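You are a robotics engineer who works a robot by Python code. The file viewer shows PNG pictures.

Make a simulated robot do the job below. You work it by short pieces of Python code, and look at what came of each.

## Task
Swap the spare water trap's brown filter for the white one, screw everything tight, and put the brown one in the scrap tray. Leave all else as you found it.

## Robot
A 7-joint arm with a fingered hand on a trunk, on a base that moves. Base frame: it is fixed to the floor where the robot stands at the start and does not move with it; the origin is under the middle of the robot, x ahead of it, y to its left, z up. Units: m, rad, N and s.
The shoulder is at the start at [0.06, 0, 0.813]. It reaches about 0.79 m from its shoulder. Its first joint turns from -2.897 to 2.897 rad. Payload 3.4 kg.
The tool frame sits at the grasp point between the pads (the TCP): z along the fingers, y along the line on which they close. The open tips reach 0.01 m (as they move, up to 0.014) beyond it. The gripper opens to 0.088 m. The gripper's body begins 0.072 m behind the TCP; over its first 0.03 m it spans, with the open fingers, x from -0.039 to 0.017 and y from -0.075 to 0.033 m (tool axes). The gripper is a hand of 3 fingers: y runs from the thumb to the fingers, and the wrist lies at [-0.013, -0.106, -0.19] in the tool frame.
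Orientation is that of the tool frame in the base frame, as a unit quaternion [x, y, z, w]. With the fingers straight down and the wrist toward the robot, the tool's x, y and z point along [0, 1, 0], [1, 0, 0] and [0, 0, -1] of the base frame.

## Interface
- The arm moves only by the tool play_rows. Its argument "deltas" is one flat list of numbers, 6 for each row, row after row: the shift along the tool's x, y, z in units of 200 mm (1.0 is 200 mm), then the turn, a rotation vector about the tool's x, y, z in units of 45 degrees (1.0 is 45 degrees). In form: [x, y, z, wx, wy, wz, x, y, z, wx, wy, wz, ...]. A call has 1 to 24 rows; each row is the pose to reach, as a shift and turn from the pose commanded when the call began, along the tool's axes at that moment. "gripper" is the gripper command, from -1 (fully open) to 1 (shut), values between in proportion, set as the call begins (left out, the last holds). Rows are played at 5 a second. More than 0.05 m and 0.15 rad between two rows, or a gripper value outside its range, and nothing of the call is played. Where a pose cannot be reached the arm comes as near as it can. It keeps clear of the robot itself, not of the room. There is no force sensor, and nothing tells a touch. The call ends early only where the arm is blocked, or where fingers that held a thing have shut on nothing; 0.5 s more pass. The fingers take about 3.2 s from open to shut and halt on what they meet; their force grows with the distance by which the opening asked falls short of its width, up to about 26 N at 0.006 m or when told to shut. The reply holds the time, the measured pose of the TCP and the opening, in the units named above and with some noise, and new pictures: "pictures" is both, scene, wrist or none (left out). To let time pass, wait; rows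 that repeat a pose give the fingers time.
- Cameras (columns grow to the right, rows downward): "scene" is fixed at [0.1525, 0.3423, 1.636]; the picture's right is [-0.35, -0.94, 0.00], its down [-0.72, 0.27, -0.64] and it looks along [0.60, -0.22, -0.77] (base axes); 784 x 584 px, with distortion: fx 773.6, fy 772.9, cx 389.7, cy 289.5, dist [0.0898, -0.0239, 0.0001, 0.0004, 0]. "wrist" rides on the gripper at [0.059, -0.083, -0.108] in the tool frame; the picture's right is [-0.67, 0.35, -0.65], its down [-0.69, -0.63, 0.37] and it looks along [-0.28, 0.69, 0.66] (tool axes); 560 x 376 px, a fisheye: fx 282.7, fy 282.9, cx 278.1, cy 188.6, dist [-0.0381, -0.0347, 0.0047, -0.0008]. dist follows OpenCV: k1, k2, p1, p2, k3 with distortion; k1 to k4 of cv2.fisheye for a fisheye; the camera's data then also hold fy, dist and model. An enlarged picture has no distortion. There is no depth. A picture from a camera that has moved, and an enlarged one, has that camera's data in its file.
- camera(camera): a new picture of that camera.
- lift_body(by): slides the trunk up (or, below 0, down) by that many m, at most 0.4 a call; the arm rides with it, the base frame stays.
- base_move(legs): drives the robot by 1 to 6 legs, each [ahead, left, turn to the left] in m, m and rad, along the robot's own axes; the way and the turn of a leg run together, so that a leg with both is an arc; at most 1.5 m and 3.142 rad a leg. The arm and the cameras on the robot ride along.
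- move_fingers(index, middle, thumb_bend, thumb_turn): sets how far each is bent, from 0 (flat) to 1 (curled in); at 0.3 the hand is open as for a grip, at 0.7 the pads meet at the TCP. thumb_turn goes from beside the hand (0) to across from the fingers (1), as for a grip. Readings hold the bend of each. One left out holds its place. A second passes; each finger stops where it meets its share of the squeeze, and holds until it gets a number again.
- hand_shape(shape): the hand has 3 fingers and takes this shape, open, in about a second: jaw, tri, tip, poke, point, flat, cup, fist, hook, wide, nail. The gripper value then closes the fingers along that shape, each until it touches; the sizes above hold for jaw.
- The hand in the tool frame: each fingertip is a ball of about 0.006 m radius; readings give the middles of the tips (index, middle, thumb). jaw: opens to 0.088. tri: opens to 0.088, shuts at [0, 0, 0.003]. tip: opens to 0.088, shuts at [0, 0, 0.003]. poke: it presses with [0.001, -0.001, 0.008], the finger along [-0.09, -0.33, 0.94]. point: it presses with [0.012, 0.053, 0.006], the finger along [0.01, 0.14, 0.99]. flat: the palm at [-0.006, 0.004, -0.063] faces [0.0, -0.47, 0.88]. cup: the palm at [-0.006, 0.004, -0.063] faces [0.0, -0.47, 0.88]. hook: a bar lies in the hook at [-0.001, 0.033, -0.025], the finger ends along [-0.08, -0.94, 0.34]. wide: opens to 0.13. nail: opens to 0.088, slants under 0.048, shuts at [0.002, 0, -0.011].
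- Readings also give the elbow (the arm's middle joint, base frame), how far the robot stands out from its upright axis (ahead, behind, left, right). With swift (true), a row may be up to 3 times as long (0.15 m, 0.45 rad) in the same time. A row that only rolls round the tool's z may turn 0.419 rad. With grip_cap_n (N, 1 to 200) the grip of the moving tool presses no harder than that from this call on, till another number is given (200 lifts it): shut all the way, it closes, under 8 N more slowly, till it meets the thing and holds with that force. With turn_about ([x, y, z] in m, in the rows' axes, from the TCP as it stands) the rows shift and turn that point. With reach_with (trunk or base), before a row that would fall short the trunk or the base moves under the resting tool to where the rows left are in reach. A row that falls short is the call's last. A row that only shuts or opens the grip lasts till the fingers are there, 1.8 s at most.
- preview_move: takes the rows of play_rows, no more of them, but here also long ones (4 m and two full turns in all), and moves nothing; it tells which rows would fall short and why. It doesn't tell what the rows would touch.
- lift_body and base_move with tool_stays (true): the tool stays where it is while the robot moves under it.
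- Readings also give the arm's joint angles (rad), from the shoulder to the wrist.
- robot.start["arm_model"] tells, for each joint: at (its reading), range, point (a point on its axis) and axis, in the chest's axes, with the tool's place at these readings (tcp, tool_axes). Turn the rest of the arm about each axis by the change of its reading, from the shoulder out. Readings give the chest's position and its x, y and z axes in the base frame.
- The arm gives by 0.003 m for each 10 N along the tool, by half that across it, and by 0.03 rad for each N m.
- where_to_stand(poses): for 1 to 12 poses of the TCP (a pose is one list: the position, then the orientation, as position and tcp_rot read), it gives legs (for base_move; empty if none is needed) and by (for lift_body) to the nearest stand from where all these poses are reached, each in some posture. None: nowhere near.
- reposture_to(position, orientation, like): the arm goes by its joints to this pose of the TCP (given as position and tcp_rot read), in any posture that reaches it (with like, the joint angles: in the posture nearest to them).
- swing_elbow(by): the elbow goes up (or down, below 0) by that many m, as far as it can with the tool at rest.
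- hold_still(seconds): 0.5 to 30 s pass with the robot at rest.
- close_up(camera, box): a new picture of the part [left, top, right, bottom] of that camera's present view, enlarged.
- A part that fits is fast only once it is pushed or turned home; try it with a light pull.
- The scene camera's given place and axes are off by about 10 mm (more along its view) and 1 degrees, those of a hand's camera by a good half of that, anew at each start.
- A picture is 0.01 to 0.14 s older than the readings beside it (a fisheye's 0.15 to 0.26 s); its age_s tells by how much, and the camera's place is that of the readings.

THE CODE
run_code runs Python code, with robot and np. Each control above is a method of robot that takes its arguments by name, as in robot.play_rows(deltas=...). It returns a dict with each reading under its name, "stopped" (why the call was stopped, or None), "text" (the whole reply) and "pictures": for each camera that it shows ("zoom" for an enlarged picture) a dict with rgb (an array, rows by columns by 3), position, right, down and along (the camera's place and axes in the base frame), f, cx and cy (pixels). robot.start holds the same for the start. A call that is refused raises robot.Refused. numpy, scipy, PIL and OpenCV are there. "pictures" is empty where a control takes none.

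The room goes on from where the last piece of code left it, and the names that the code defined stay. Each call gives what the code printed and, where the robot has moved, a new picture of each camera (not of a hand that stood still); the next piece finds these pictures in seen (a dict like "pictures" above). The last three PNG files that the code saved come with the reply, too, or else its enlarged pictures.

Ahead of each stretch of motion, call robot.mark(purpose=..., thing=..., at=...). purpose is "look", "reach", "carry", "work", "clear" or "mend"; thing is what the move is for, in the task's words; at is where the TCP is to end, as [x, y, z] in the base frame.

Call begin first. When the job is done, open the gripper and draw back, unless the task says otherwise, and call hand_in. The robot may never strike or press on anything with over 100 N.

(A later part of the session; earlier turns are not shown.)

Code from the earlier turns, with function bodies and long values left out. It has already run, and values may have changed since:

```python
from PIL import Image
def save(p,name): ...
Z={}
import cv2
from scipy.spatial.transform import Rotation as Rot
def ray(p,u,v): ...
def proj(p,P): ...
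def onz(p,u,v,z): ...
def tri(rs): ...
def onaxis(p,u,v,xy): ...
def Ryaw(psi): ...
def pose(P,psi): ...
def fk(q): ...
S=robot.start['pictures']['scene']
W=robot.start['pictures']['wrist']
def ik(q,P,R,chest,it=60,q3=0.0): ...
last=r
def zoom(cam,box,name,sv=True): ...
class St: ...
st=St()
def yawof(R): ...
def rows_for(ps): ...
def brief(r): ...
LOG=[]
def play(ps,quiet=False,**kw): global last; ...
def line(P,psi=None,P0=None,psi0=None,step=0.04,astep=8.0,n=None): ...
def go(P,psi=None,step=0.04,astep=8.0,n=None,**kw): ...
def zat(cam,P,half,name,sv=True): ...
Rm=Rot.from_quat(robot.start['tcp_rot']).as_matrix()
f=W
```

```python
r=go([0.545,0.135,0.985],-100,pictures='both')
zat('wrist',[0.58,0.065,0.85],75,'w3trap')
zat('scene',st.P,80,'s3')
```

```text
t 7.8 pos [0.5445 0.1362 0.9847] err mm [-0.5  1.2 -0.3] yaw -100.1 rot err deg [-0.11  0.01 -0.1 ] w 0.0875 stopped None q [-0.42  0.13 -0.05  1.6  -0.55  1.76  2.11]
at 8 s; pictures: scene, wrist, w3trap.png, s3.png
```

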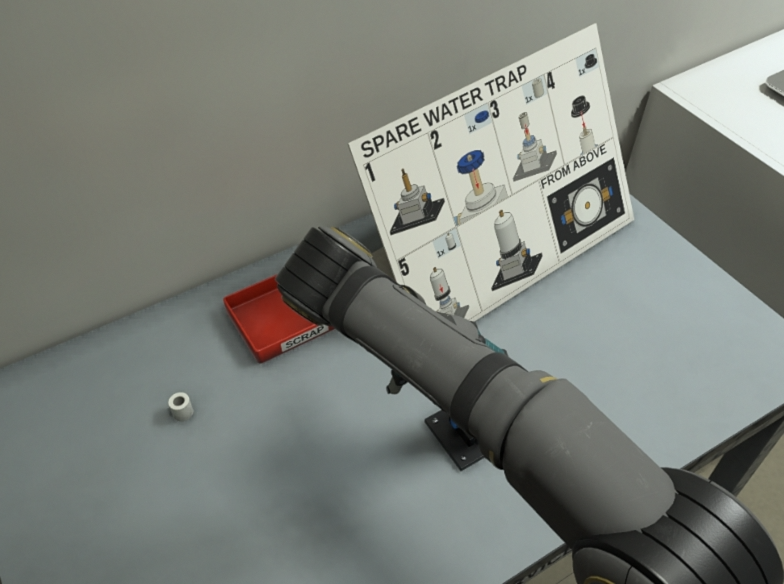

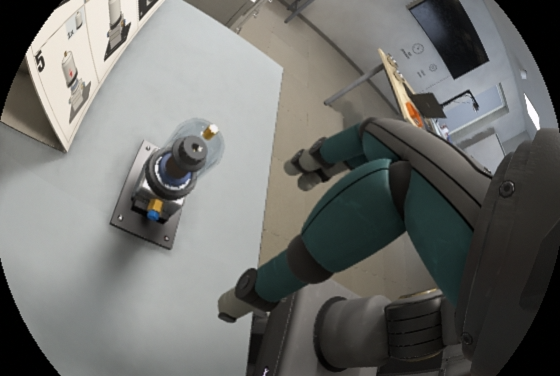

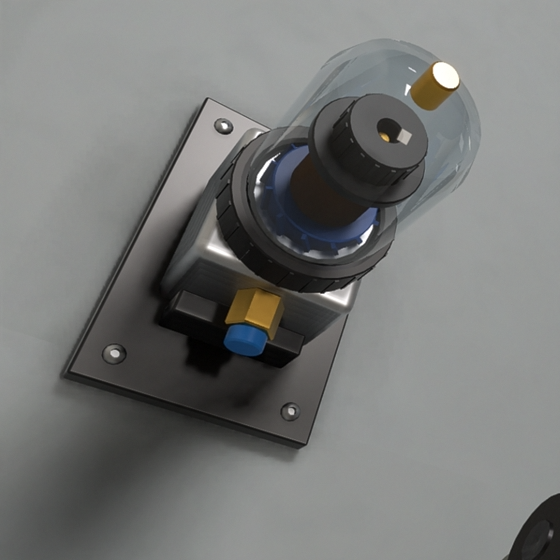

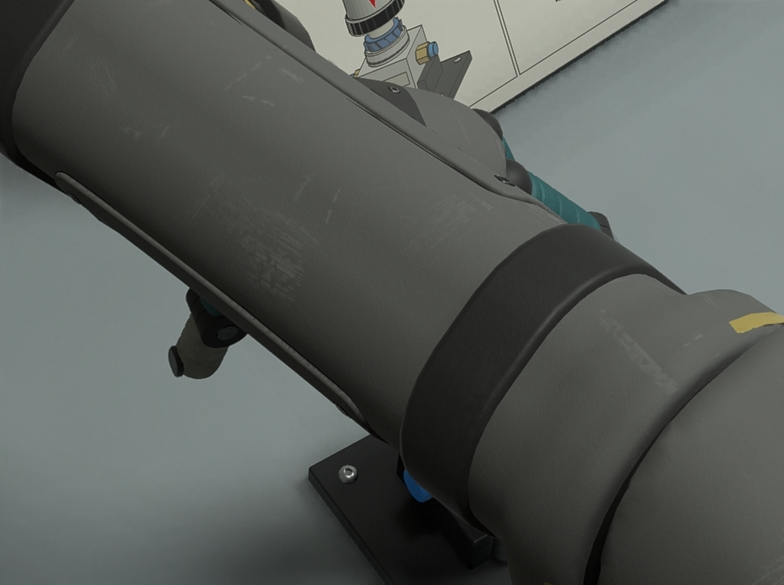

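```python
from scipy.optimize import least_squares
OBS=[]
def ob(l,**kw):
    for k,v in kw.items(): OBS.append((l,k,v))
ob('drain',trap0=(428,76),w1trap=(422,209.5),w3trap=(446,75.5))
ob('nut',trap0=(417,146),w1trap=(348,217),w3trap=(390,130.5))
ob('sA',trap0=(184,357),w2plate=(104,56),w3trap=(115,353))
ob('sB',trap0=(301,512),w1trap=(68,267),w2plate=(204,291),w3trap=(291,411))
ob('sC',trap0=(577,353),w1trap=(192,342),w2plate=(469,204))
ob('cA',trap0=(139,354),w2plate=(52,27),w3trap=(68,372))
ob('cB',trap0=(293,558),w2plate=(187,341),w3trap=(307,445),w1trap=(50,281))
ob('cC',trap0=(621,367),w2plate=(499,231),w1trap=(201,369))
ob('wf',wf=(380,240),w0=(138,196),w1wf=(309,275),w2wf=(281.5,462.5))
for i,(a,b,c) in enumerate(zip([(372,446),(582,346),(585,385),(379,481)],[(306,385),(374,465),(351,482),(281,403)],[(347,391),(473,414),(463,436),(339,415)])):
    ob('L%d'%i,tray=a,w0=b,w2tray=c)
ob('card',trap0=(130,83),w2trap=(76,66))
for k in Z: Z[k].setdefault('cam','wrist' if k.startswith('w') and k!='wf' else 'scene')
CAL={'wrist':np.zeros(6),'scene':np.zeros(6)}
def corr(p,x=None,cam=None):
    cam=cam or p.get('cam') or ('wrist' if p.get('model')=='fisheye' else 'scene')
    x=CAL[cam] if x is None else x
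    M=np.array([p['right'],p['down'],p['along']]).T
    M=Rot.from_matrix(M).as_matrix()
    q=dict(p);q['position']=np.array(p['position'])+M@x[:3];M2=M@Rot.from_rotvec(x[3:]).as_matrix()
    q['right'],q['down'],q['along']=M2.T
    return q
KNOWN=[]  # (pic,uv,point,sigma m)
def BA():
    names=sorted({o[0] for o in OBS})
    L0={n:tri([ray(corr(Z[k]),*uv) for l,k,uv in OBS if l==n])[0] for n in names}
    def res(x):
        cal={'wrist':x[:6],'scene':x[6:12]};L={n:x[12+3*i:15+3*i] for i,n in enumerate(names)}
        cp={k:corr(Z[k],cal[Z[k]['cam']]) for k in {o[1] for o in OBS}|{o[0] for o in KNOWN}}
        out=[]
        for l,k,uv in OBS:
            p=cp[k];d=(L[l]-p['position'])@p['along']
            sig=np.hypot(1.2,0.0003*p['f']/d)
            out+=list((proj(p,L[l])[0]-uv)/sig)
        for k,uv,P,s in KNOWN:
            p=cp[k];d=(P-p['position'])@p['along']
            out+=list((proj(p,P)[0]-uv)/(s*p['f']/d))
        out+=list(x[:3]/0.004)+list(x[3:6]/0.008)+list(x[6:9]/0.01)+list(x[9:12]/0.015)
        out+=list((L['drain']-L['nut'])[:2]/0.0003)+list((L['drain']-(L['sA']+L['sC'])/2)[:2]/0.0005)+[(L['sA']-L['sB'])[2]/0.0003,(L['sC']-L['sB'])[2]/0.0003]
        return np.array(out)
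    x0=np.r_[CAL['wrist'],CAL['scene'],np.concatenate([L0[n] for n in names])]
    s=least_squares(res,x0,x_scale=0.001);x=s.x
    sd=np.sqrt(np.diag(np.linalg.inv(s.jac.T@s.jac)))
    CAL['wrist']=x[:6];CAL['scene']=x[6:12]
    print('rms',np.sqrt(np.mean(s.fun**2)),CAL,sd[:12])
    L={n:x[12+3*i:15+3*i] for i,n in enumerate(names)}
    for i,n in enumerate(names): print(n,L[n],sd[12+3*i:15+3*i])
    for i,o in enumerate(OBS+KNOWN):
        if np.abs(s.fun[2*i:2*i+2]).max()>2: print('big',o,s.fun[2*i:2*i+2])
    return L
LM=BA()
def tips(rd): return np.array(rd['position'])+Rot.from_quat(rd['tcp_rot']).apply(rd['fingertips'])
for k in ('s2','w2trap','s3'): print(k,proj(corr(Z[k]),tips(Z[k]['rd'])))
```

```text
rms 0.9075395356665582 {'wrist': array([ 0.0074,  0.0105, -0.0042,  0.0001,  0.0032,  0.0109]), 'scene': array([ 0.0101,  0.0046,  0.0112,  0.0167, -0.0001,  0.0122])} [0.0026 0.0018 0.0026 0.0033 0.002  0.0018 0.0039 0.0043 0.0039 0.004
 0.0048 0.0035]
L0 [0.7766 0.2537 0.8136] [0.0015 0.002  0.0041]
L1 [0.7909 0.1852 0.8128] [0.0015 0.002  0.0041]
L2 [0.7888 0.1856 0.7964] [0.0016 0.002  0.0041]
L3 [0.777  0.2536 0.7958] [0.0015 0.002  0.0041]
cA [0.6141 0.1168 0.7952] [0.001 0.001 0.004]
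cB [0.537  0.1023 0.7957] [0.0008 0.0008 0.004 ]
cC [ 0.5594 -0.013   0.7952] [0.0012 0.0013 0.0041]
card [0.7071 0.0819 0.7942] [0.0018 0.0017 0.0043]
drain [0.585  0.0519 0.9381] [0.001  0.0009 0.0038]
nut [0.585  0.052  0.9067] [0.001  0.0009 0.0038]
sA [0.6064 0.1058 0.7976] [0.001  0.0009 0.004 ]
sB [0.5482 0.0949 0.7975] [0.0008 0.0008 0.004 ]
sC [ 0.5665 -0.0018  0.7975] [0.0012 0.001  0.004 ]
wf [0.7346 0.3929 0.8185] [0.0017 0.0019 0.004 ]
big ('wf', 'w0', (138, 196)) [ 0.3693 -2.2142]
big ('wf', 'w2wf', (281.5, 462.5)) [ 2.6125 -0.7356]
s2 [[426.3757 177.7178]
 [477.6797 199.6754]
 [241.9379 515.1623]]
w2trap [[251.9785 235.0367]
 [299.9234 287.2767]
 [  2.5681 740.4019]]
s3 [[528.0222 286.9504]
 [544.7011 330.851 ]
 [180.2493 359.0223]]
at 8 s; pictures: none, as the robot has not moved
```

```python
OBS_all=list(OBS)
OBS=[o for o in OBS if o[1]!='w0']
LM=BA()
for k in ('s2','w2trap','s3'): print(k,proj(corr(Z[k]),tips(Z[k]['rd'])))
zat('wrist',tips(last)[0],32,'w3f')
zat('wrist',tips(last)[2],40,'w3t')
for k in ('w3f','w3t'): print(k,proj(corr(Z[k]),tips(Z[k]['rd'])),proj(Z[k],tips(Z[k]['rd'])),Z[k]['f'])
```

```text
rms 0.751078132916709 {'wrist': array([ 0.0093,  0.0092, -0.0007, -0.009 ,  0.0054,  0.0166]), 'scene': array([0.0092, 0.0051, 0.017 , 0.015 , 0.0054, 0.0164])} [0.0026 0.0018 0.0027 0.0039 0.0022 0.0026 0.0042 0.0044 0.0042 0.0043
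 0.0053 0.0042]
L0 [0.7713 0.2494 0.8161] [0.0035 0.0024 0.0051]
L1 [0.7845 0.1816 0.8159] [0.0031 0.0024 0.0048]
L2 [0.7819 0.1824 0.8004] [0.0033 0.0024 0.0049]
L3 [0.7716 0.2492 0.7987] [0.0037 0.0024 0.0053]
cA [0.6108 0.1147 0.7968] [0.0013 0.0012 0.0041]
cB [0.5342 0.1008 0.7972] [0.001  0.0009 0.004 ]
cC [ 0.5552 -0.0138  0.7968] [0.0015 0.0014 0.0041]
card [0.7016 0.0799 0.7968] [0.0023 0.0019 0.0044]
drain [0.5814 0.0506 0.9385] [0.0012 0.001  0.0038]
nut [0.5814 0.0506 0.9073] [0.0012 0.0011 0.0039]
sA [0.603  0.1038 0.7991] [0.0012 0.0011 0.004 ]
sB [0.5452 0.0934 0.7991] [0.0011 0.0009 0.004 ]
sC [ 0.5624 -0.0027  0.7991] [0.0015 0.0011 0.004 ]
wf [0.7293 0.3875 0.8227] [0.0024 0.0023 0.0041]
s2 [[415.693  175.2868]
 [467.5217 197.1543]
 [231.2484 516.7621]]
w2trap [[239.1196 231.12  ]
 [288.5772 283.979 ]
 [-20.1465 755.2847]]
s3 [[519.3558 280.652 ]
 [536.3733 324.7585]
 [169.6305 354.8962]]
w3f [[ 155.3736  154.6525]
 [ 260.386   266.0434]
 [-387.9612 1291.3951]] [[ 278.2291  281.3754]
 [ 378.5774  391.6476]
 [-222.972  1483.7983]] 2089.1
w3t [[ 541.9084 -590.9807]
 [ 607.5418 -521.3607]
 [ 202.321   119.4902]] [[ 618.6939 -511.7782]
 [ 681.4122 -442.8574]
 [ 305.4402  239.7433]] 1305.7
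at 8 s; pictures: w3f.png, w3t.png
```

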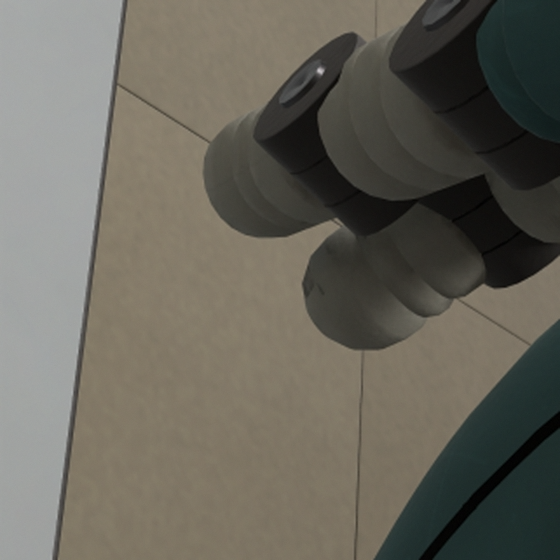

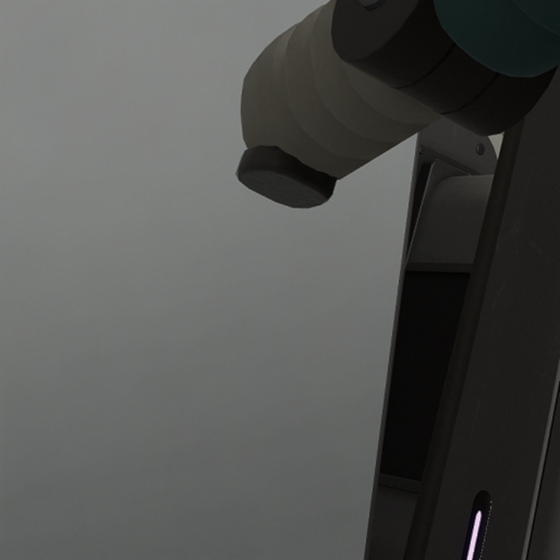

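```python
t3=tips(Z['w3f']['rd']);t2=tips(Z['s2']['rd'])
KNOWN=[('w3f',(265,177),t3[0],0.0007),('w3f',(365,288),t3[1],0.0007),('w3t',(307,120),t3[2],0.001),('s2',(501,197),t2[1],0.001),('s3',(197,357),t3[2],0.001)]
LM=BA()
for k,uv,P,s in KNOWN: print(k,uv,proj(corr(Z[k]),P))
```

```text
rms 1.0971748118220785 {'wrist': array([ 0.0005,  0.0101, -0.0028,  0.0005,  0.0069,  0.009 ]), 'scene': array([0.0003, 0.0045, 0.0052, 0.0162, 0.0074, 0.0051])} [0.0005 0.0006 0.0011 0.0024 0.0019 0.002  0.0032 0.0027 0.0025 0.0033
 0.0042 0.0032]
L0 [0.7829 0.2557 0.8039] [0.0033 0.0017 0.0035]
L1 [0.7969 0.1861 0.8043] [0.0028 0.0019 0.003 ]
L2 [0.7944 0.1868 0.7882] [0.0029 0.0019 0.0032]
L3 [0.7833 0.2553 0.7858] [0.0035 0.0018 0.0039]
cA [0.6179 0.1163 0.7871] [0.0008 0.0009 0.0013]
cB [0.5399 0.1013 0.7875] [0.0006 0.0007 0.0011]
cC [ 0.5632 -0.0163  0.7867] [0.001  0.0012 0.0014]
card [0.7129 0.0807 0.7853] [0.0017 0.0017 0.0022]
drain [0.5887 0.051  0.9324] [0.0007 0.0008 0.0009]
nut [0.5887 0.0511 0.9008] [0.0007 0.0008 0.0009]
sA [0.6101 0.1053 0.7897] [0.0008 0.0008 0.001 ]
sB [0.5512 0.094  0.7896] [0.0006 0.0007 0.001 ]
sC [ 0.5701 -0.0043  0.7896] [0.0009 0.0009 0.001 ]
wf [0.734  0.3964 0.8156] [0.0022 0.0014 0.002 ]
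big ('drain', 'w1trap', (422, 209.5)) [-0.5574 -2.4882]
big ('sA', 'w2plate', (104, 56)) [2.3876 0.2751]
big ('sA', 'w3trap', (115, 353)) [-2.0352  2.4706]
big ('sB', 'w2plate', (204, 291)) [ 2.4766 -0.6289]
big ('cA', 'w3trap', (68, 372)) [-2.618   1.9656]
big ('cC', 'w1trap', (201, 369)) [-2.0951  0.4093]
big ('s2', (501, 197), array([0.503 , 0.2186, 0.9953]), 0.001) [-2.2646 -0.8074]
w3f (265, 177) [[255.0854 165.1839]]
w3f (365, 288) [[355.0563 276.267 ]]
w3t (307, 120) [[301.6501 109.4801]]
s2 (501, 197) [[492.0838 193.8209]]
s3 (197, 357) [[192.9521 355.1436]]
at 8 s; pictures: none, as the robot has not moved
```

```python
r=go([0.588,0.051,0.96],-138,pictures='both',step=0.025)
zat('wrist',[0.588,0.051,0.88],90,'w4trap')
zat('scene',st.P,80,'s4')
print(r['text'])
```

```text
t 9.4 pos [0.5876 0.0514 0.959 ] err mm [-0.4  0.4 -1. ] yaw -137.9 rot err deg [0.09 0.21 0.1 ] w 0.0875 stopped None q [-0.21  0.47 -0.22  1.23 -0.34  1.94  2.36]
clock: 9.4
position: [0.5876, 0.0514, 0.959]
tcp_rot: [0.914, -0.406, -0.002, 0.0]
width: 0.0875
shape: jaw
bend: [0.3, 0.3, 0.3, 0.97]
fingertips: [[0.0056, 0.0488, 0.0017], [-0.0086, 0.0497, 0.0028], [0.0004, -0.0496, 0.0011]]
joint angles: [-0.213, 0.469, -0.22, 1.229, -0.34, 1.936, 2.356]
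elbow: [0.3454, 0.1256, 1.1513]
joints allow a turn about the tool's z of: [0.175, -4.363]
trunk travel left (down, up): [-0.407, 0.183]
robot x, y, heading: [0.1399, 0.0992, 0.002]
stands out: [0.582, 0.264, 0.264, 0.264]
chest position: [0.1397, 0.1016, 0.9334]
chest axes: [[1.0, 0.0018, 0.0001], [-0.0018, 1.0, -0.0006], [-0.0001, 0.0006, 1.0]]
at 9 s; pictures: scene, wrist, w4trap.png, s4.png
```

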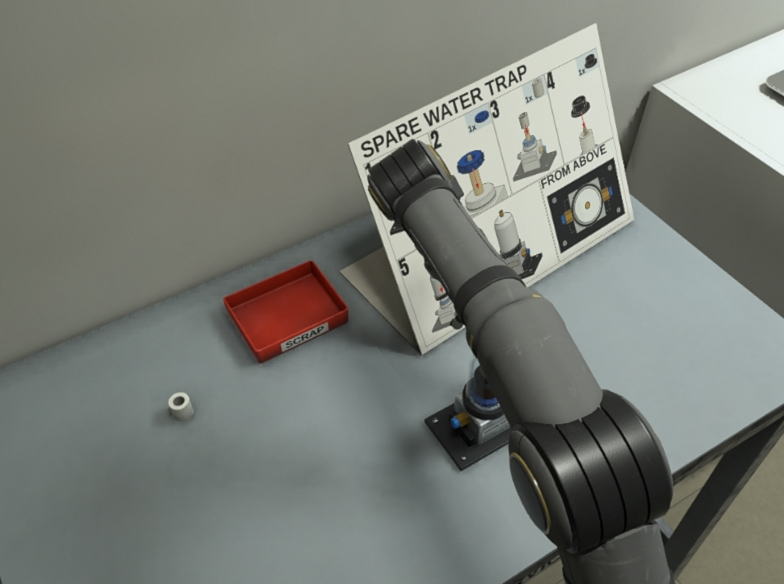

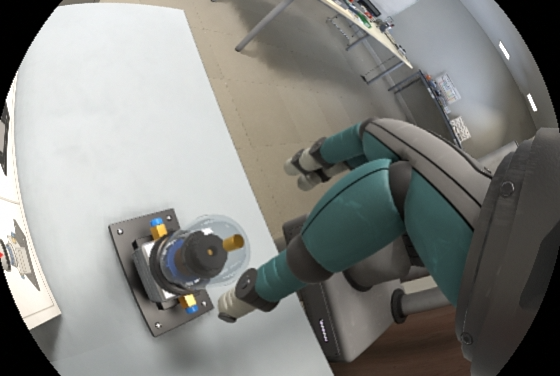

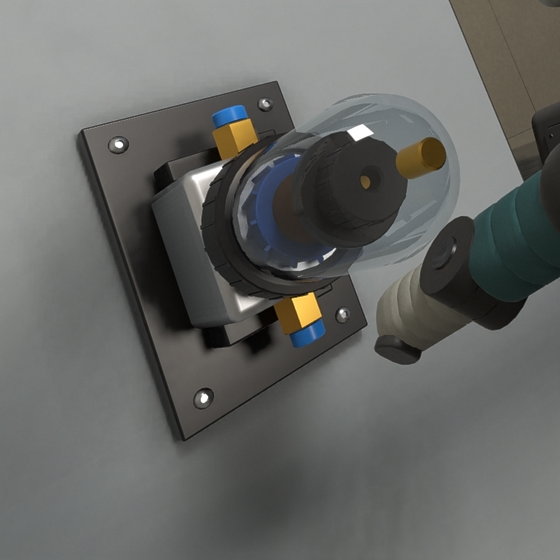

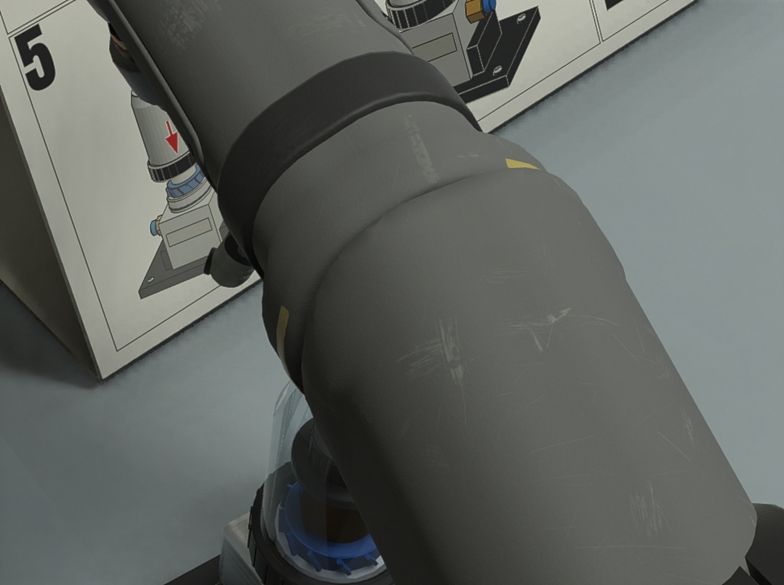

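```python
ob('drain',w4trap=(433,154));ob('nut',w4trap=(370,178));ob('sA',w4trap=(203.5,398));ob('sB',w4trap=(343,315));ob('sC',w4trap=(265.5,103.5));ob('sD',w4trap=(118.5,144.5),w3trap=(224,126))
ob('cA',w4trap=(184.5,440));ob('cB',w4trap=(367,326));ob('cC',w4trap=(276,80.5));ob('cD',w4trap=(81,129),w3trap=(207,97))
def vkey(p): return tuple(np.round(p['position'],4)) if p['cam']=='wrist' else None
def BA(sp=0.0004,sr=0.0015,verbose=True):
    names=sorted({o[0] for o in OBS})
    views=sorted({vkey(Z[o[1]]) for o in OBS}-{None})
    L0={n:tri([ray(corr(Z[k]),*uv) for l,k,uv in OBS if l==n])[0] for n in names}
    nl=12+3*len(names)
    def res(x):
        cal={'wrist':x[:6],'scene':x[6:12]};L={n:x[12+3*i:15+3*i] for i,n in enumerate(names)}
        vv={v:x[nl+6*i:nl+6*i+6] for i,v in enumerate(views)}
        cp={k:corr(Z[k],cal[Z[k]['cam']]+vv.get(vkey(Z[k]),0)) for k in {o[1] for o in OBS}}
        out=[]
        for l,k,uv in OBS:
            p=cp[k];d=(L[l]-p['position'])@p['along']
            sig=np.hypot(1.0,0.0002*p['f']/d)
            out+=list((proj(p,L[l])[0]-uv)/sig)
        for k,uv,P,s in KNOWN:
            p=corr(Z[k],cal[Z[k]['cam']]);d=(P-p['position'])@p['along']
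            out+=list((proj(p,P)[0]-uv)/(s*p['f']/d))
        out+=list(x[:3]/0.006)+list(x[3:6]/0.008)+list(x[6:9]/0.01)+list(x[9:12]/0.015)
        for v in views: out+=list(vv[v][:3]/sp)+list(vv[v][3:]/sr)
        out+=list((L['drain']-L['nut'])[:2]/0.0003)+list((L['drain']-(L['sA']+L['sC']+L['sB']+L['sD'])/4)[:2]/0.0003)+[(L[a]-L['sB'])[2]/0.0003 for a in('sA','sC','sD')]
        return np.array(out)
    x0=np.r_[CAL['wrist'],CAL['scene'],np.concatenate([L0[n] for n in names]),np.zeros(6*len(views))]
    s=least_squares(res,x0,x_scale=0.001);x=s.x
    sd=np.sqrt(np.diag(np.linalg.inv(s.jac.T@s.jac)))
    CAL['wrist']=x[:6];CAL['scene']=x[6:12]
    print('rms',np.sqrt(np.mean(s.fun**2)),CAL,sd[:12])
    L={n:x[12+3*i:15+3*i] for i,n in enumerate(names)}
    for i,n in enumerate(names):
        if verbose or n in('drain','nut','wf','cB'): print(n,L[n],sd[12+3*i:15+3*i])
    print(x[nl:].reshape(-1,6)*1000)
    for i,o in enumerate(OBS+KNOWN):
        if np.abs(s.fun[2*i:2*i+2]).max()>2: print('big',o,s.fun[2*i:2*i+2])
    return L
LM=BA()
for k,uv,P,s in KNOWN: print(k,uv,proj(corr(Z[k]),P))
print(proj(corr(Z['s4']),tips(Z['s4']['rd'])))
```

```text
rms 0.6662319582186212 {'wrist': array([ 0.0005,  0.0087, -0.0041, -0.0008,  0.0011, -0.0036]), 'scene': array([ 0.0052,  0.0008,  0.009 ,  0.0112, -0.0011,  0.0008])} [0.0006 0.0006 0.0012 0.0024 0.0019 0.0026 0.0027 0.0024 0.0024 0.0028
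 0.0037 0.0033]
L0 [0.782  0.2591 0.8034] [0.0027 0.0015 0.0029]
L1 [0.7959 0.1901 0.8042] [0.0023 0.0016 0.0025]
L2 [0.7931 0.1908 0.7884] [0.0024 0.0016 0.0027]
L3 [0.7822 0.2588 0.7855] [0.0028 0.0016 0.0032]
cA [0.6181 0.1195 0.788 ] [0.0007 0.0008 0.0011]
cB [0.5405 0.1041 0.7887] [0.0006 0.0006 0.001 ]
cC [ 0.5638 -0.0124  0.7888] [0.0008 0.0009 0.0011]
cD [0.6411 0.0025 0.7887] [0.0009 0.0011 0.0017]
card [0.7119 0.0851 0.7868] [0.0014 0.0014 0.0018]
drain [0.5907 0.0534 0.9317] [0.0007 0.0007 0.0008]
nut [0.5908 0.0532 0.8996] [0.0007 0.0007 0.0008]
sA [0.6108 0.1081 0.7902] [0.0007 0.0007 0.001 ]
sB [0.5519 0.0966 0.7903] [0.0006 0.0006 0.001 ]
sC [ 0.5714 -0.0014  0.7904] [0.0008 0.0008 0.001 ]
sD [0.6297 0.0103 0.7903] [0.0009 0.0009 0.001 ]
wf [0.7381 0.3998 0.808 ] [0.0021 0.0013 0.002 ]
[[-0.3125 -0.0775  0.0414  0.0844 -2.1517  1.1902]
 [ 0.3548 -0.2192  0.2132  0.277   2.8317  1.7413]
 [-0.3269  0.4053 -0.3115 -1.9931 -0.2231 -2.3767]
 [ 0.2061 -0.2655 -0.0002  2.1729 -0.6675 -0.8046]]
big ('cB', 'w4trap', (367, 326)) [ 0.5794 -2.3633]
w3f (265, 177) [[268.0049 181.8561]]
w3f (365, 288) [[365.9921 292.9057]]
w3t (307, 120) [[304.5464 113.8731]]
s2 (501, 197) [[494.4905 196.4318]]
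s3 (197, 357) [[197.4857 356.3644]]
[[544.7788 376.9632]
 [530.0271 415.6686]
 [229.8027 265.5978]]
at 9 s; pictures: none, as the robot has not moved
```

```python
AXY=np.array([0.5907,0.0533])
def overlay(k,circs,name,scale=1.5,crop=None,p=None):
    p=p or corr(Z[k]);im=np.ascontiguousarray(np.asarray(p['rgb']).astype(np.uint8))
    o=np.zeros(2)
    if crop: im=im[crop[1]:crop[3],crop[0]:crop[2]];o=np.array(crop[:2])
    im=(255*(im/255.)**0.7).astype(np.uint8)
    im=cv2.resize(im,None,fx=scale,fy=scale,interpolation=cv2.INTER_CUBIC)
    cols=[(255,0,0),(0,255,0),(255,255,0),(255,0,255),(0,255,255),(255,128,0)]
    a=np.linspace(0,2*np.pi,49)
    for i,(c,rr) in enumerate(circs):
        P=np.array(c)+np.stack([np.cos(a),np.sin(a),0*a],1)*rr
        uv=(proj(p,P)-o+0.5)*scale-0.5
        for u in uv: cv2.circle(im,(int(round(u[0])),int(round(u[1]))),1,cols[i%6],-1)
    Image.fromarray(im).save(name)
def A(z): return np.r_[AXY,z]
cs=[(A(0.8335),0.0285),(A(0.847),0.0285),(A(0.905),0.0245),(A(0.8996),0.0125),(A(0.8865),0.018),(A(0.854),0.0125)]
overlay('w1trap',cs,'o1.png',2.5,(100,130,450,330));overlay('trap1',cs,'o2.png',1.3);overlay('w3trap',cs,'o3.png',2.4,(180,20,510,350))
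```

```text
at 9 s; pictures: o1.png, o2.png, o3.png
```

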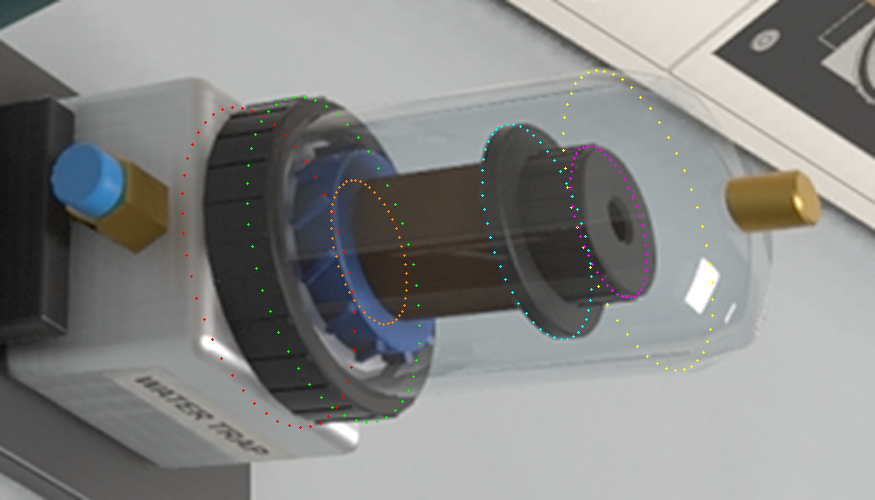

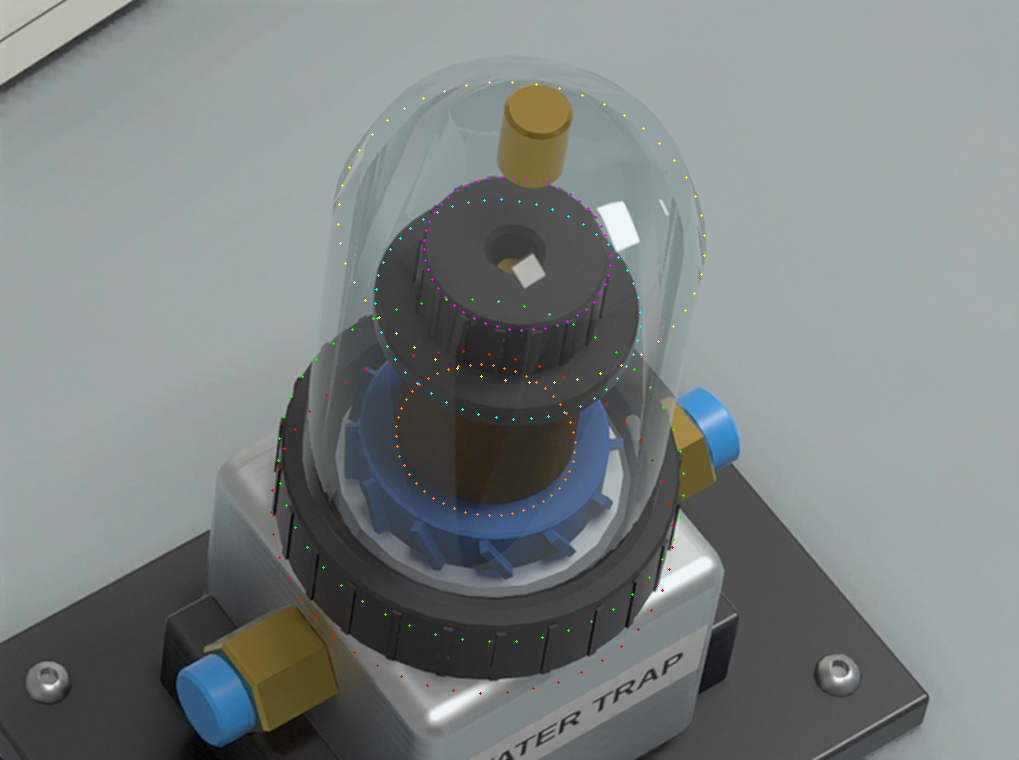

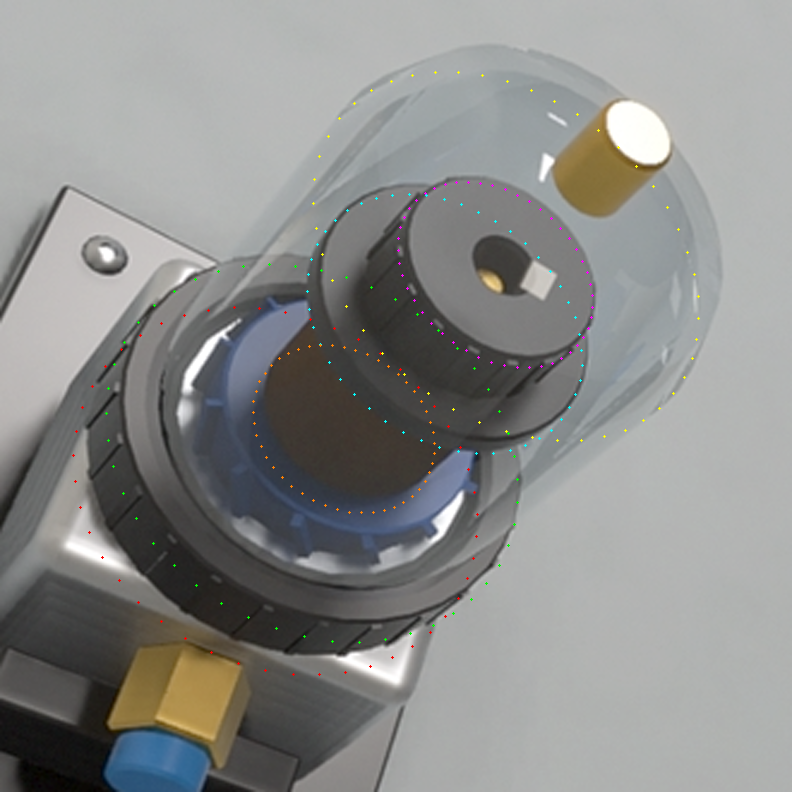

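```python
def gw(w): return float(np.clip(1-2*w/0.088,-1,1))
def rows_for(ps):
    d=[];prev=np.zeros(3)
    for P,R in ps:
        d+=list(st.R.T@(np.array(P)-st.P)/0.2)
        rv=Rot.from_matrix(st.R.T@R).as_rotvec();n=np.linalg.norm(rv)
        ax=rv/n if n>1e-9 else np.array([0,0,1.])
        rv=min([ax*(n+2*np.pi*k) for k in(-1,0,1)],key=lambda v:np.linalg.norm(v-prev));prev=rv
        d+=list(rv/(np.pi/4))
    return [float(round(x,7)) for x in d]
ps=line(A(0.893),-155,n=4)+line(A(0.895),140,P0=A(0.893),psi0=-155,n=20)
print(robot.preview_move(deltas=rows_for(ps))['text'])
robot.mark(purpose='reach',thing="water trap's bowl",at=list(A(0.893)))
r=go(A(0.893),-155,n=5,gripper=gw(0.066),pictures='both')
print(r['text'])
zat('wrist',A(0.88),90,'w5trap')
overlay('w5trap',[(A(0.8375),0.028),(A(0.851),0.028),(A(0.909),0.0245),(A(0.8996),0.0125),(A(0.9317),0.0045)],'o1.png')
```

```text
every row is in reach
fingertips at the last pose, as now bent (base frame): [[0.55, 0.081, 0.891], [0.558, 0.093, 0.89], [0.629, 0.021, 0.892]]
t 10.9 pos [0.5891 0.0525 0.8912] err mm [-1.6 -0.8 -1.8] yaw -154.8 rot err deg [-0.07  0.32  0.16] w 0.0647 stopped None q [-0.18  0.6  -0.26  1.25 -0.16  1.88  2.63]
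clock: 10.9
position: [0.5891, 0.0525, 0.8912]
tcp_rot: [0.844, -0.536, -0.002, 0.002]
width: 0.0647
shape: jaw
bend: [0.4, 0.4, 0.41, 0.99]
fingertips: [[0.0056, 0.0389, 0.0025], [-0.0094, 0.039, 0.0031], [0.0004, -0.0398, 0.0016]]
joint angles: [-0.182, 0.6, -0.255, 1.253, -0.164, 1.878, 2.627]
elbow: [0.373, 0.1258, 1.1292]
joints allow a turn about the tool's z of: [0.524, -2.443]
trunk travel left (down, up): [-0.407, 0.183]
robot x, y, heading: [0.1399, 0.0991, 0.002]
stands out: [0.591, 0.264, 0.264, 0.264]
chest position: [0.1397, 0.1016, 0.9334]
chest axes: [[1.0, 0.0017, 0.0001], [-0.0017, 1.0, -0.0006], [-0.0001, 0.0006, 1.0]]
at 11 s; pictures: scene, wrist, w5trap.png, o1.png
```

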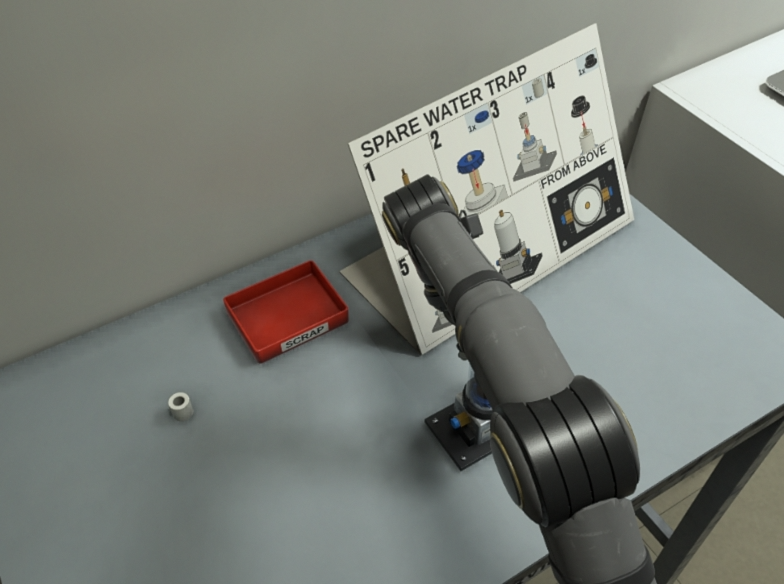

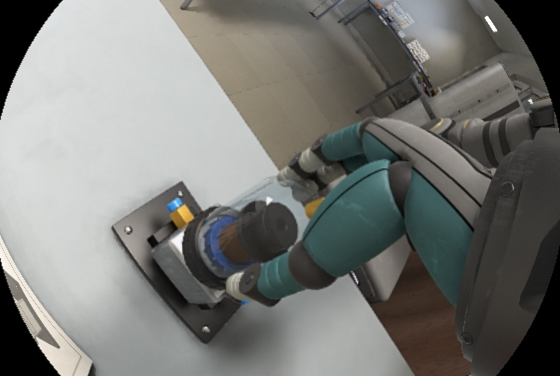

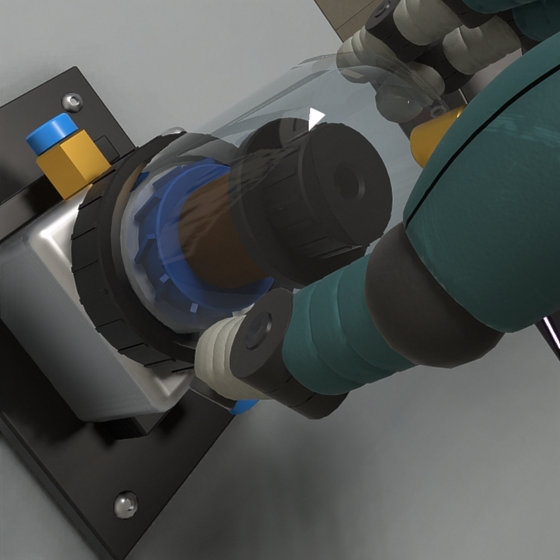

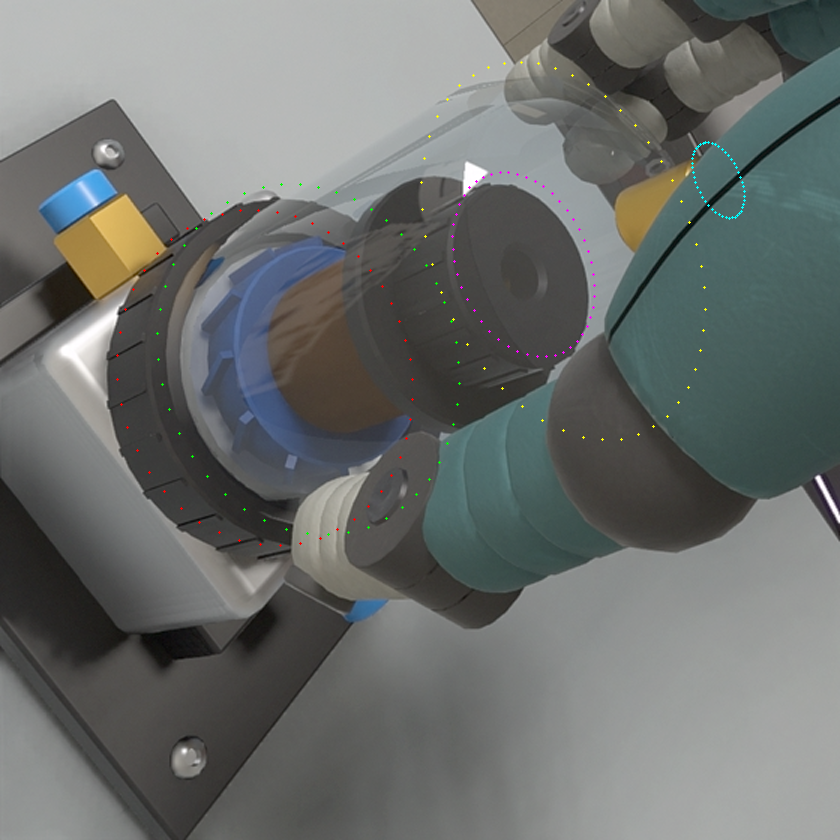

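```python
ob('nut',w5trap=(347.5,183));ob('sA',w5trap=(126.5,505));ob('sC',w5trap=(73,101.5));ob('cC',w5trap=(76.5,66))
LM=BA(verbose=False)
for k,uv,P,s in KNOWN: print(k,uv,proj(corr(Z[k]),P))
def camM(f): return Rot.from_matrix(np.array([f['right'],f['down'],f['along']]).T).as_matrix()
for r in [robot.start]+LOG:
    f=r['pictures']['wrist'];Rm=Rot.from_quat(r['tcp_rot']).as_matrix()
    q=np.array(r['joint angles']);p,Rf,_=fk(q);Cx=np.array(r['chest axes']).T
    print(Rm.T@(f['position']-r['position']),Rot.from_matrix(Rm.T@camM(f)).as_rotvec(),'fk-reading',(Cx@p+r['chest position']-r['position'])*1000, (Cx@Rf).T@(f['position']-Cx@p-r['chest position']),Rot.from_matrix((Cx@Rf).T@camM(f)).as_rotvec())
print(LOG[-1]['pictures']['wrist']['position'],Z['w5trap']['position'])
```

```text
rms 0.6676531087472607 {'wrist': array([ 0.0005,  0.0086, -0.0045,  0.0001, -0.    , -0.0051]), 'scene': array([ 0.0063,  0.0006,  0.0083,  0.0113, -0.0033, -0.0011])} [0.0006 0.0006 0.0011 0.0023 0.0018 0.0024 0.0025 0.0023 0.0023 0.0027
 0.0033 0.0031]
cB [0.5411 0.1043 0.7884] [0.0005 0.0005 0.0009]
drain [0.5914 0.0536 0.9317] [0.0006 0.0006 0.0007]
nut [0.5916 0.0536 0.8994] [0.0006 0.0005 0.0007]
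wf [0.7379 0.4009 0.8081] [0.0021 0.0012 0.0019]
[[-0.3127 -0.0698  0.0171  0.1166 -2.1165  1.3783]
 [ 0.3402 -0.2279  0.2355  0.4462  2.8083  1.5725]
 [-0.4568  0.4444 -0.3321 -2.0763 -0.6311 -2.4521]
 [ 0.0272  0.0126 -0.1038  1.6045 -1.2606 -0.8626]
 [ 0.1752 -0.5086  0.117   0.9863  0.5825  0.0207]]
big ('cB', 'w4trap', (367, 326)) [ 0.6261 -2.4255]
w3f (265, 177) [[270.3625 185.3638]]
w3f (365, 288) [[367.968  296.2419]]
w3t (307, 120) [[306.0754 113.4724]]
s2 (501, 197) [[495.251  196.6856]]
s3 (197, 357) [[198.7909 356.8859]]
[ 0.0586 -0.0827 -0.1096] [-0.7236  0.816   2.2832] fk-reading [ 0.2916 -1.3342 -0.6121] [ 0.0601 -0.0833 -0.1099] [-0.7263  0.8193  2.2833]
[ 0.0582 -0.0828 -0.1084] [-0.7214  0.8169  2.2819] fk-reading [ 0.2011 -1.3418  0.0358] [ 0.0592 -0.0841 -0.108 ] [-0.7253  0.8183  2.2811]
[ 0.0603 -0.0808 -0.108 ] [-0.7248  0.817   2.2842] fk-reading [ 0.6358 -1.3991 -0.353 ] [ 0.0591 -0.082  -0.1086] [-0.7211  0.8165  2.2852]
[ 0.0592 -0.0824 -0.108 ] [-0.7285  0.8165  2.2841] fk-reading [-0.1514 -0.6189 -0.545 ] [ 0.0585 -0.083  -0.1086] [-0.725   0.818   2.2841]
[ 0.0602 -0.0848 -0.1094] [-0.7241  0.8177  2.2827] fk-reading [ 1.4899 -0.4461  0.4945] [ 0.0591 -0.0837 -0.1088] [-0.7247  0.82    2.2834]
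[0.692  0.0342 1.0001] [0.692  0.0342 1.0001]
at 11 s; pictures: none, as the robot has not moved
```

```python
AXY=np.array([0.5915,0.0536])
st.P=st.P+np.array([-0.0005,0.0002,-0.0012])
MP=np.array([0.0592,-0.083,-0.1086]);MR=Rot.from_rotvec([-0.7245,0.8175,2.2832]).as_matrix()
def fused(r,f=None):
    Ps=[np.array(r['position'])];Rs=[Rot.from_quat(r['tcp_rot']).as_matrix()]
    p,Rf,_=fk(np.array(r['joint angles']));Cx=np.array(r['chest axes']).T
    Ps.append(Cx@p+r['chest position']-np.array([0.0005,-0.001,-0.0002]));Rs.append(Cx@Rf)
    f=f or r.get('pictures',{}).get('wrist')
    if f is not None: Rs.append(camM(f)@MR.T)
    R=Rot.from_matrix(np.array(Rs)).mean().as_matrix()
    if f is not None: Ps.append(np.array(f['position'])-R@MP)
    return np.mean(Ps,0),R
def brief(r):
    P,R=fused(r);e=Rot.from_matrix(R@st.R.T).as_rotvec()
    print('t',r['clock'],'pos',P,'err mm',((P-st.P)*1000).round(1),'yaw %.1f'%yawof(R),'rot err deg',np.degrees(e).round(2),'w',r['width'],'stopped',r['stopped'],'q',np.array(r['joint angles']).round(2),'tips',(np.array(r['fingertips'])*1000).round(1).tolist())
OFF=np.array([-0.001,0,0])
def tcp_for(C,psi): return np.array(C,float)-Ryaw(psi)@OFF
robot.mark(purpose='reach',thing="water trap's bowl",at=list(A(0.892)))
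r=go(tcp_for(A(0.892),-155),-155,n=1,gripper=1,pictures='wrist')
print(r['text'])
```

```text
t 11.6 pos [0.5925 0.0517 0.8918] err mm [ 0.5 -1.  -0.2] yaw -154.8 rot err deg [-0.01  0.35  0.2 ] w 0.0479 stopped None q [-0.18  0.61 -0.26  1.24 -0.16  1.88  2.62] tips [[4.8, 28.8, 2.6], [-9.2, 29.5, 2.6], [-0.5, -30.0, 1.7]]
clock: 11.6
position: [0.5924, 0.0521, 0.8914]
tcp_rot: [0.844, -0.536, -0.002, 0.002]
width: 0.0479
shape: jaw
bend: [0.49, 0.48, 0.48, 1.0]
fingertips: [[0.0048, 0.0288, 0.0026], [-0.0092, 0.0295, 0.0026], [-0.0005, -0.03, 0.0017]]
joint angles: [-0.178, 0.609, -0.255, 1.239, -0.164, 1.885, 2.623]
elbow: [0.3767, 0.123, 1.1276]
joints allow a turn about the tool's z of: [0.524, -2.443]
trunk travel left (down, up): [-0.407, 0.183]
robot x, y, heading: [0.1399, 0.0991, 0.002]
stands out: [0.593, 0.264, 0.264, 0.264]
chest position: [0.1396, 0.1015, 0.9334]
chest axes: [[1.0, 0.0017, 0.0001], [-0.0017, 1.0, -0.0005], [-0.0001, 0.0005, 1.0]]
at 12 s; pictures: scene, wrist
```

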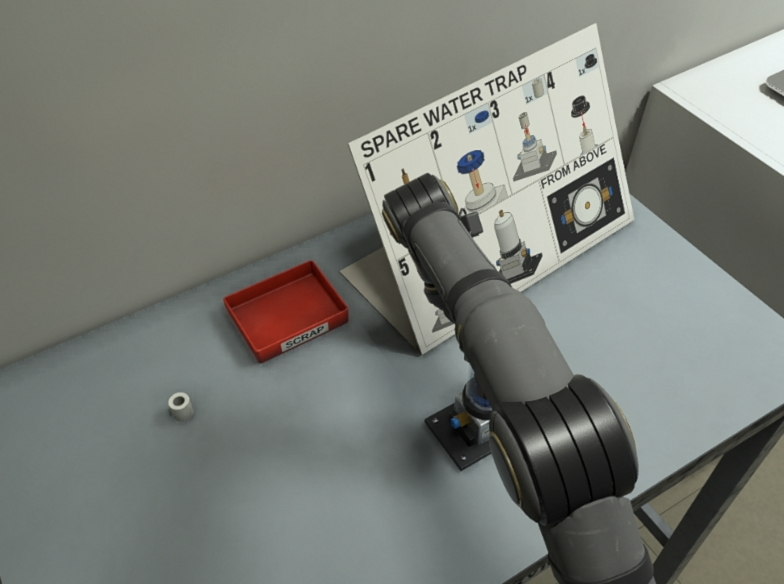

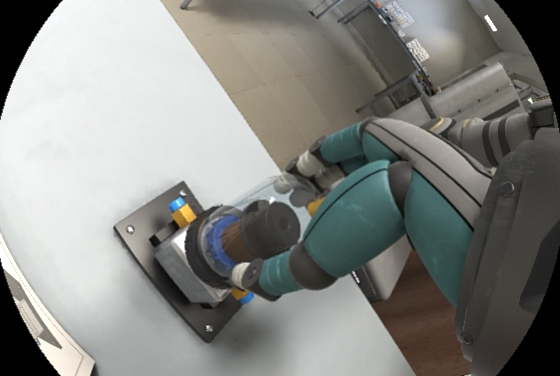

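```python
BOX=[165,175,305,315]
def wz(name,box=None,sv=False):
    p=zoom('wrist',box or BOX,name,sv);p['rd']={k:v for k,v in last.items() if k not in('pictures','text')};return p
def side(names,out,g=0.6):
    ims=[(255*(np.asarray(Z[n]['rgb'])/255.)**g).astype(np.uint8) for n in names]
    h=max(i.shape[0] for i in ims);ims=[np.pad(i,((0,h-i.shape[0]),(0,0),(0,0))) for i in ims]
    Image.fromarray(np.hstack(ims)).save(out)
wz('g0')
def helix(z0,z1,psi0,psi1,n,C=None):
    C=AXY if C is None else C
    return [(tcp_for(np.r_[C,z0+(z1-z0)*k/n],psi0+(psi1-psi0)*k/n),Ryaw(psi0+(psi1-psi0)*k/n)) for k in range(1,n+1)]
def turn(psi1,dz=0,astep=8.0,**kw):
    n=int(np.ceil(abs(psi1-st.psi)/astep))
    r=play(helix(st.P[2],st.P[2]+dz,st.psi,psi1,n),**kw)
    st.psi=psi1 if r['stopped'] is None else yawof(st.R)
    return r
robot.mark(purpose='work',thing="unscrew the water trap's bowl",at=list(A(0.894)))
r=turn(-102.5,0.0003,pictures='wrist')
wz('g1');side(['g0','g1'],'o1.png')
```

```text
t 13.6 pos [0.5939 0.0534 0.8922] err mm [ 1.4  0.1 -0.1] yaw -102.4 rot err deg [-0.17 -0.03  0.11] w 0.0357 stopped None q [-0.28  0.3  -0.17  1.68 -0.56  1.43  2.06] tips [[7.2, 25.7, 2.0], [-8.6, 28.1, 3.1], [-2.5, -28.2, 2.9]]
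at 14 s; pictures: scene, wrist, o1.png
```

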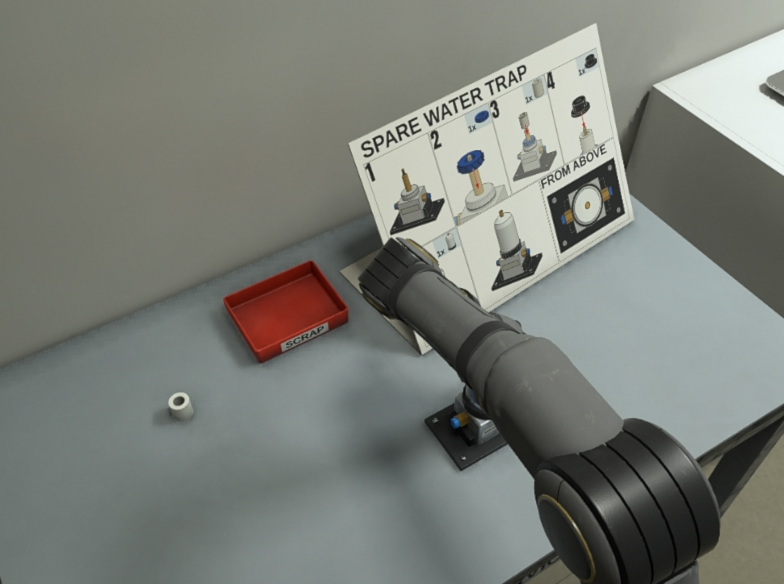

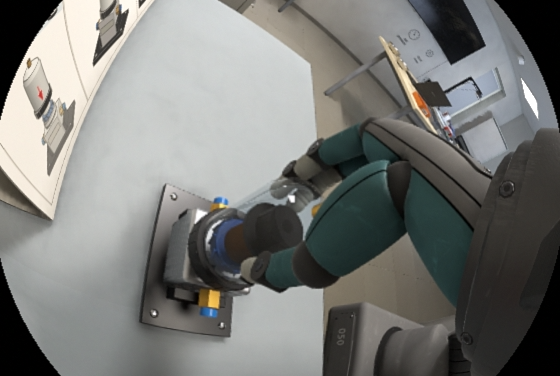

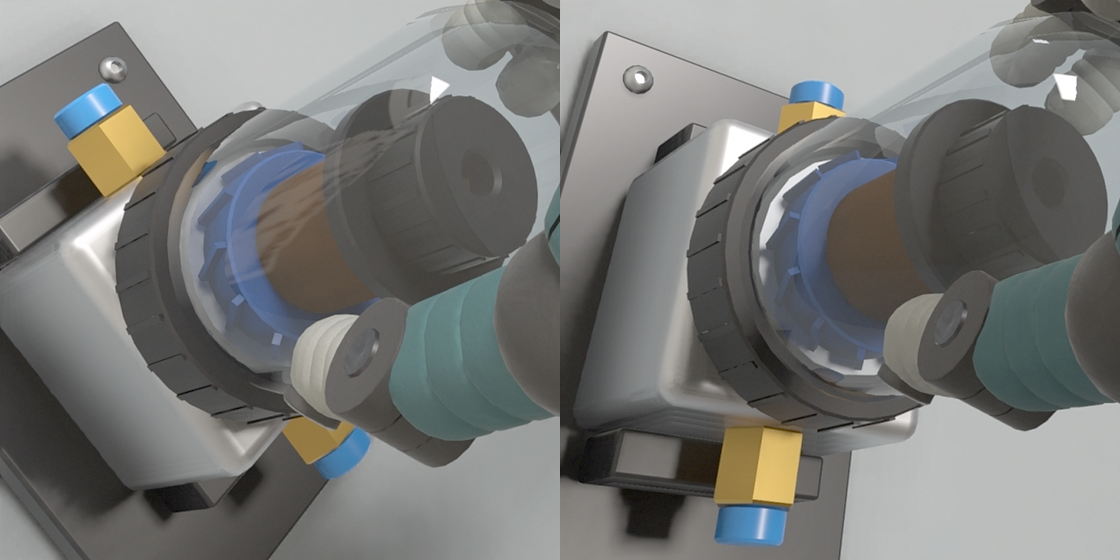

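```python
try:
    r=turn(138,0.0014,astep=12.1,pictures='both')
except robot.Refused as e:
    print('refused',e)
```

```text
t 18.2 pos [0.5904 0.0523 0.8932] err mm [-0.4 -0.5 -0.5] yaw 137.9 rot err deg [ 0.01  0.18 -0.12] w 0.0364 stopped None q [-0.03  0.66 -0.42  1.18  0.5   1.95 -2.75] tips [[6.8, 26.8, 2.9], [-9.0, 27.5, 3.0], [0.9, -26.9, 3.1]]
at 18 s; pictures: scene, wrist
```

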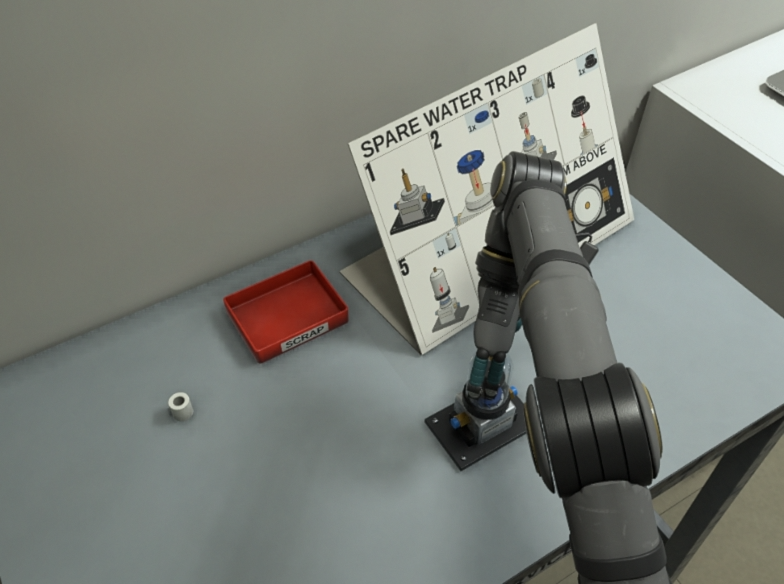

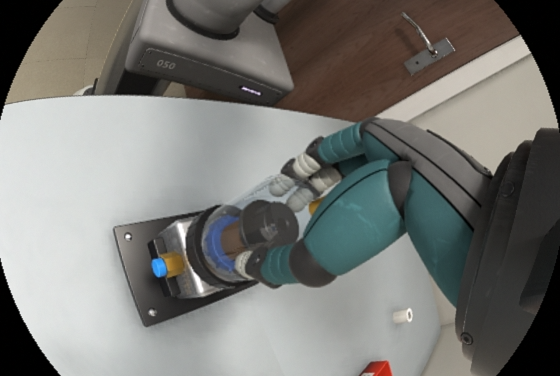

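```python
wz('g2');side(['g0','g2'],'o1.png')
SB=[450,340,530,430]
zoom('scene',SB,'sc2',False);side(['trap1','sc2'],'o2.png')
zat('wrist',A(0.85),90,'w6trap')
print(Z['trap1']['f'],proj(corr(Z['trap1']),[A(0.84),A(0.841)]))
```

```text
5038.9 [[365.7563 378.7307]
 [366.2573 375.7676]]
at 18 s; pictures: o1.png, o2.png, w6trap.png
```

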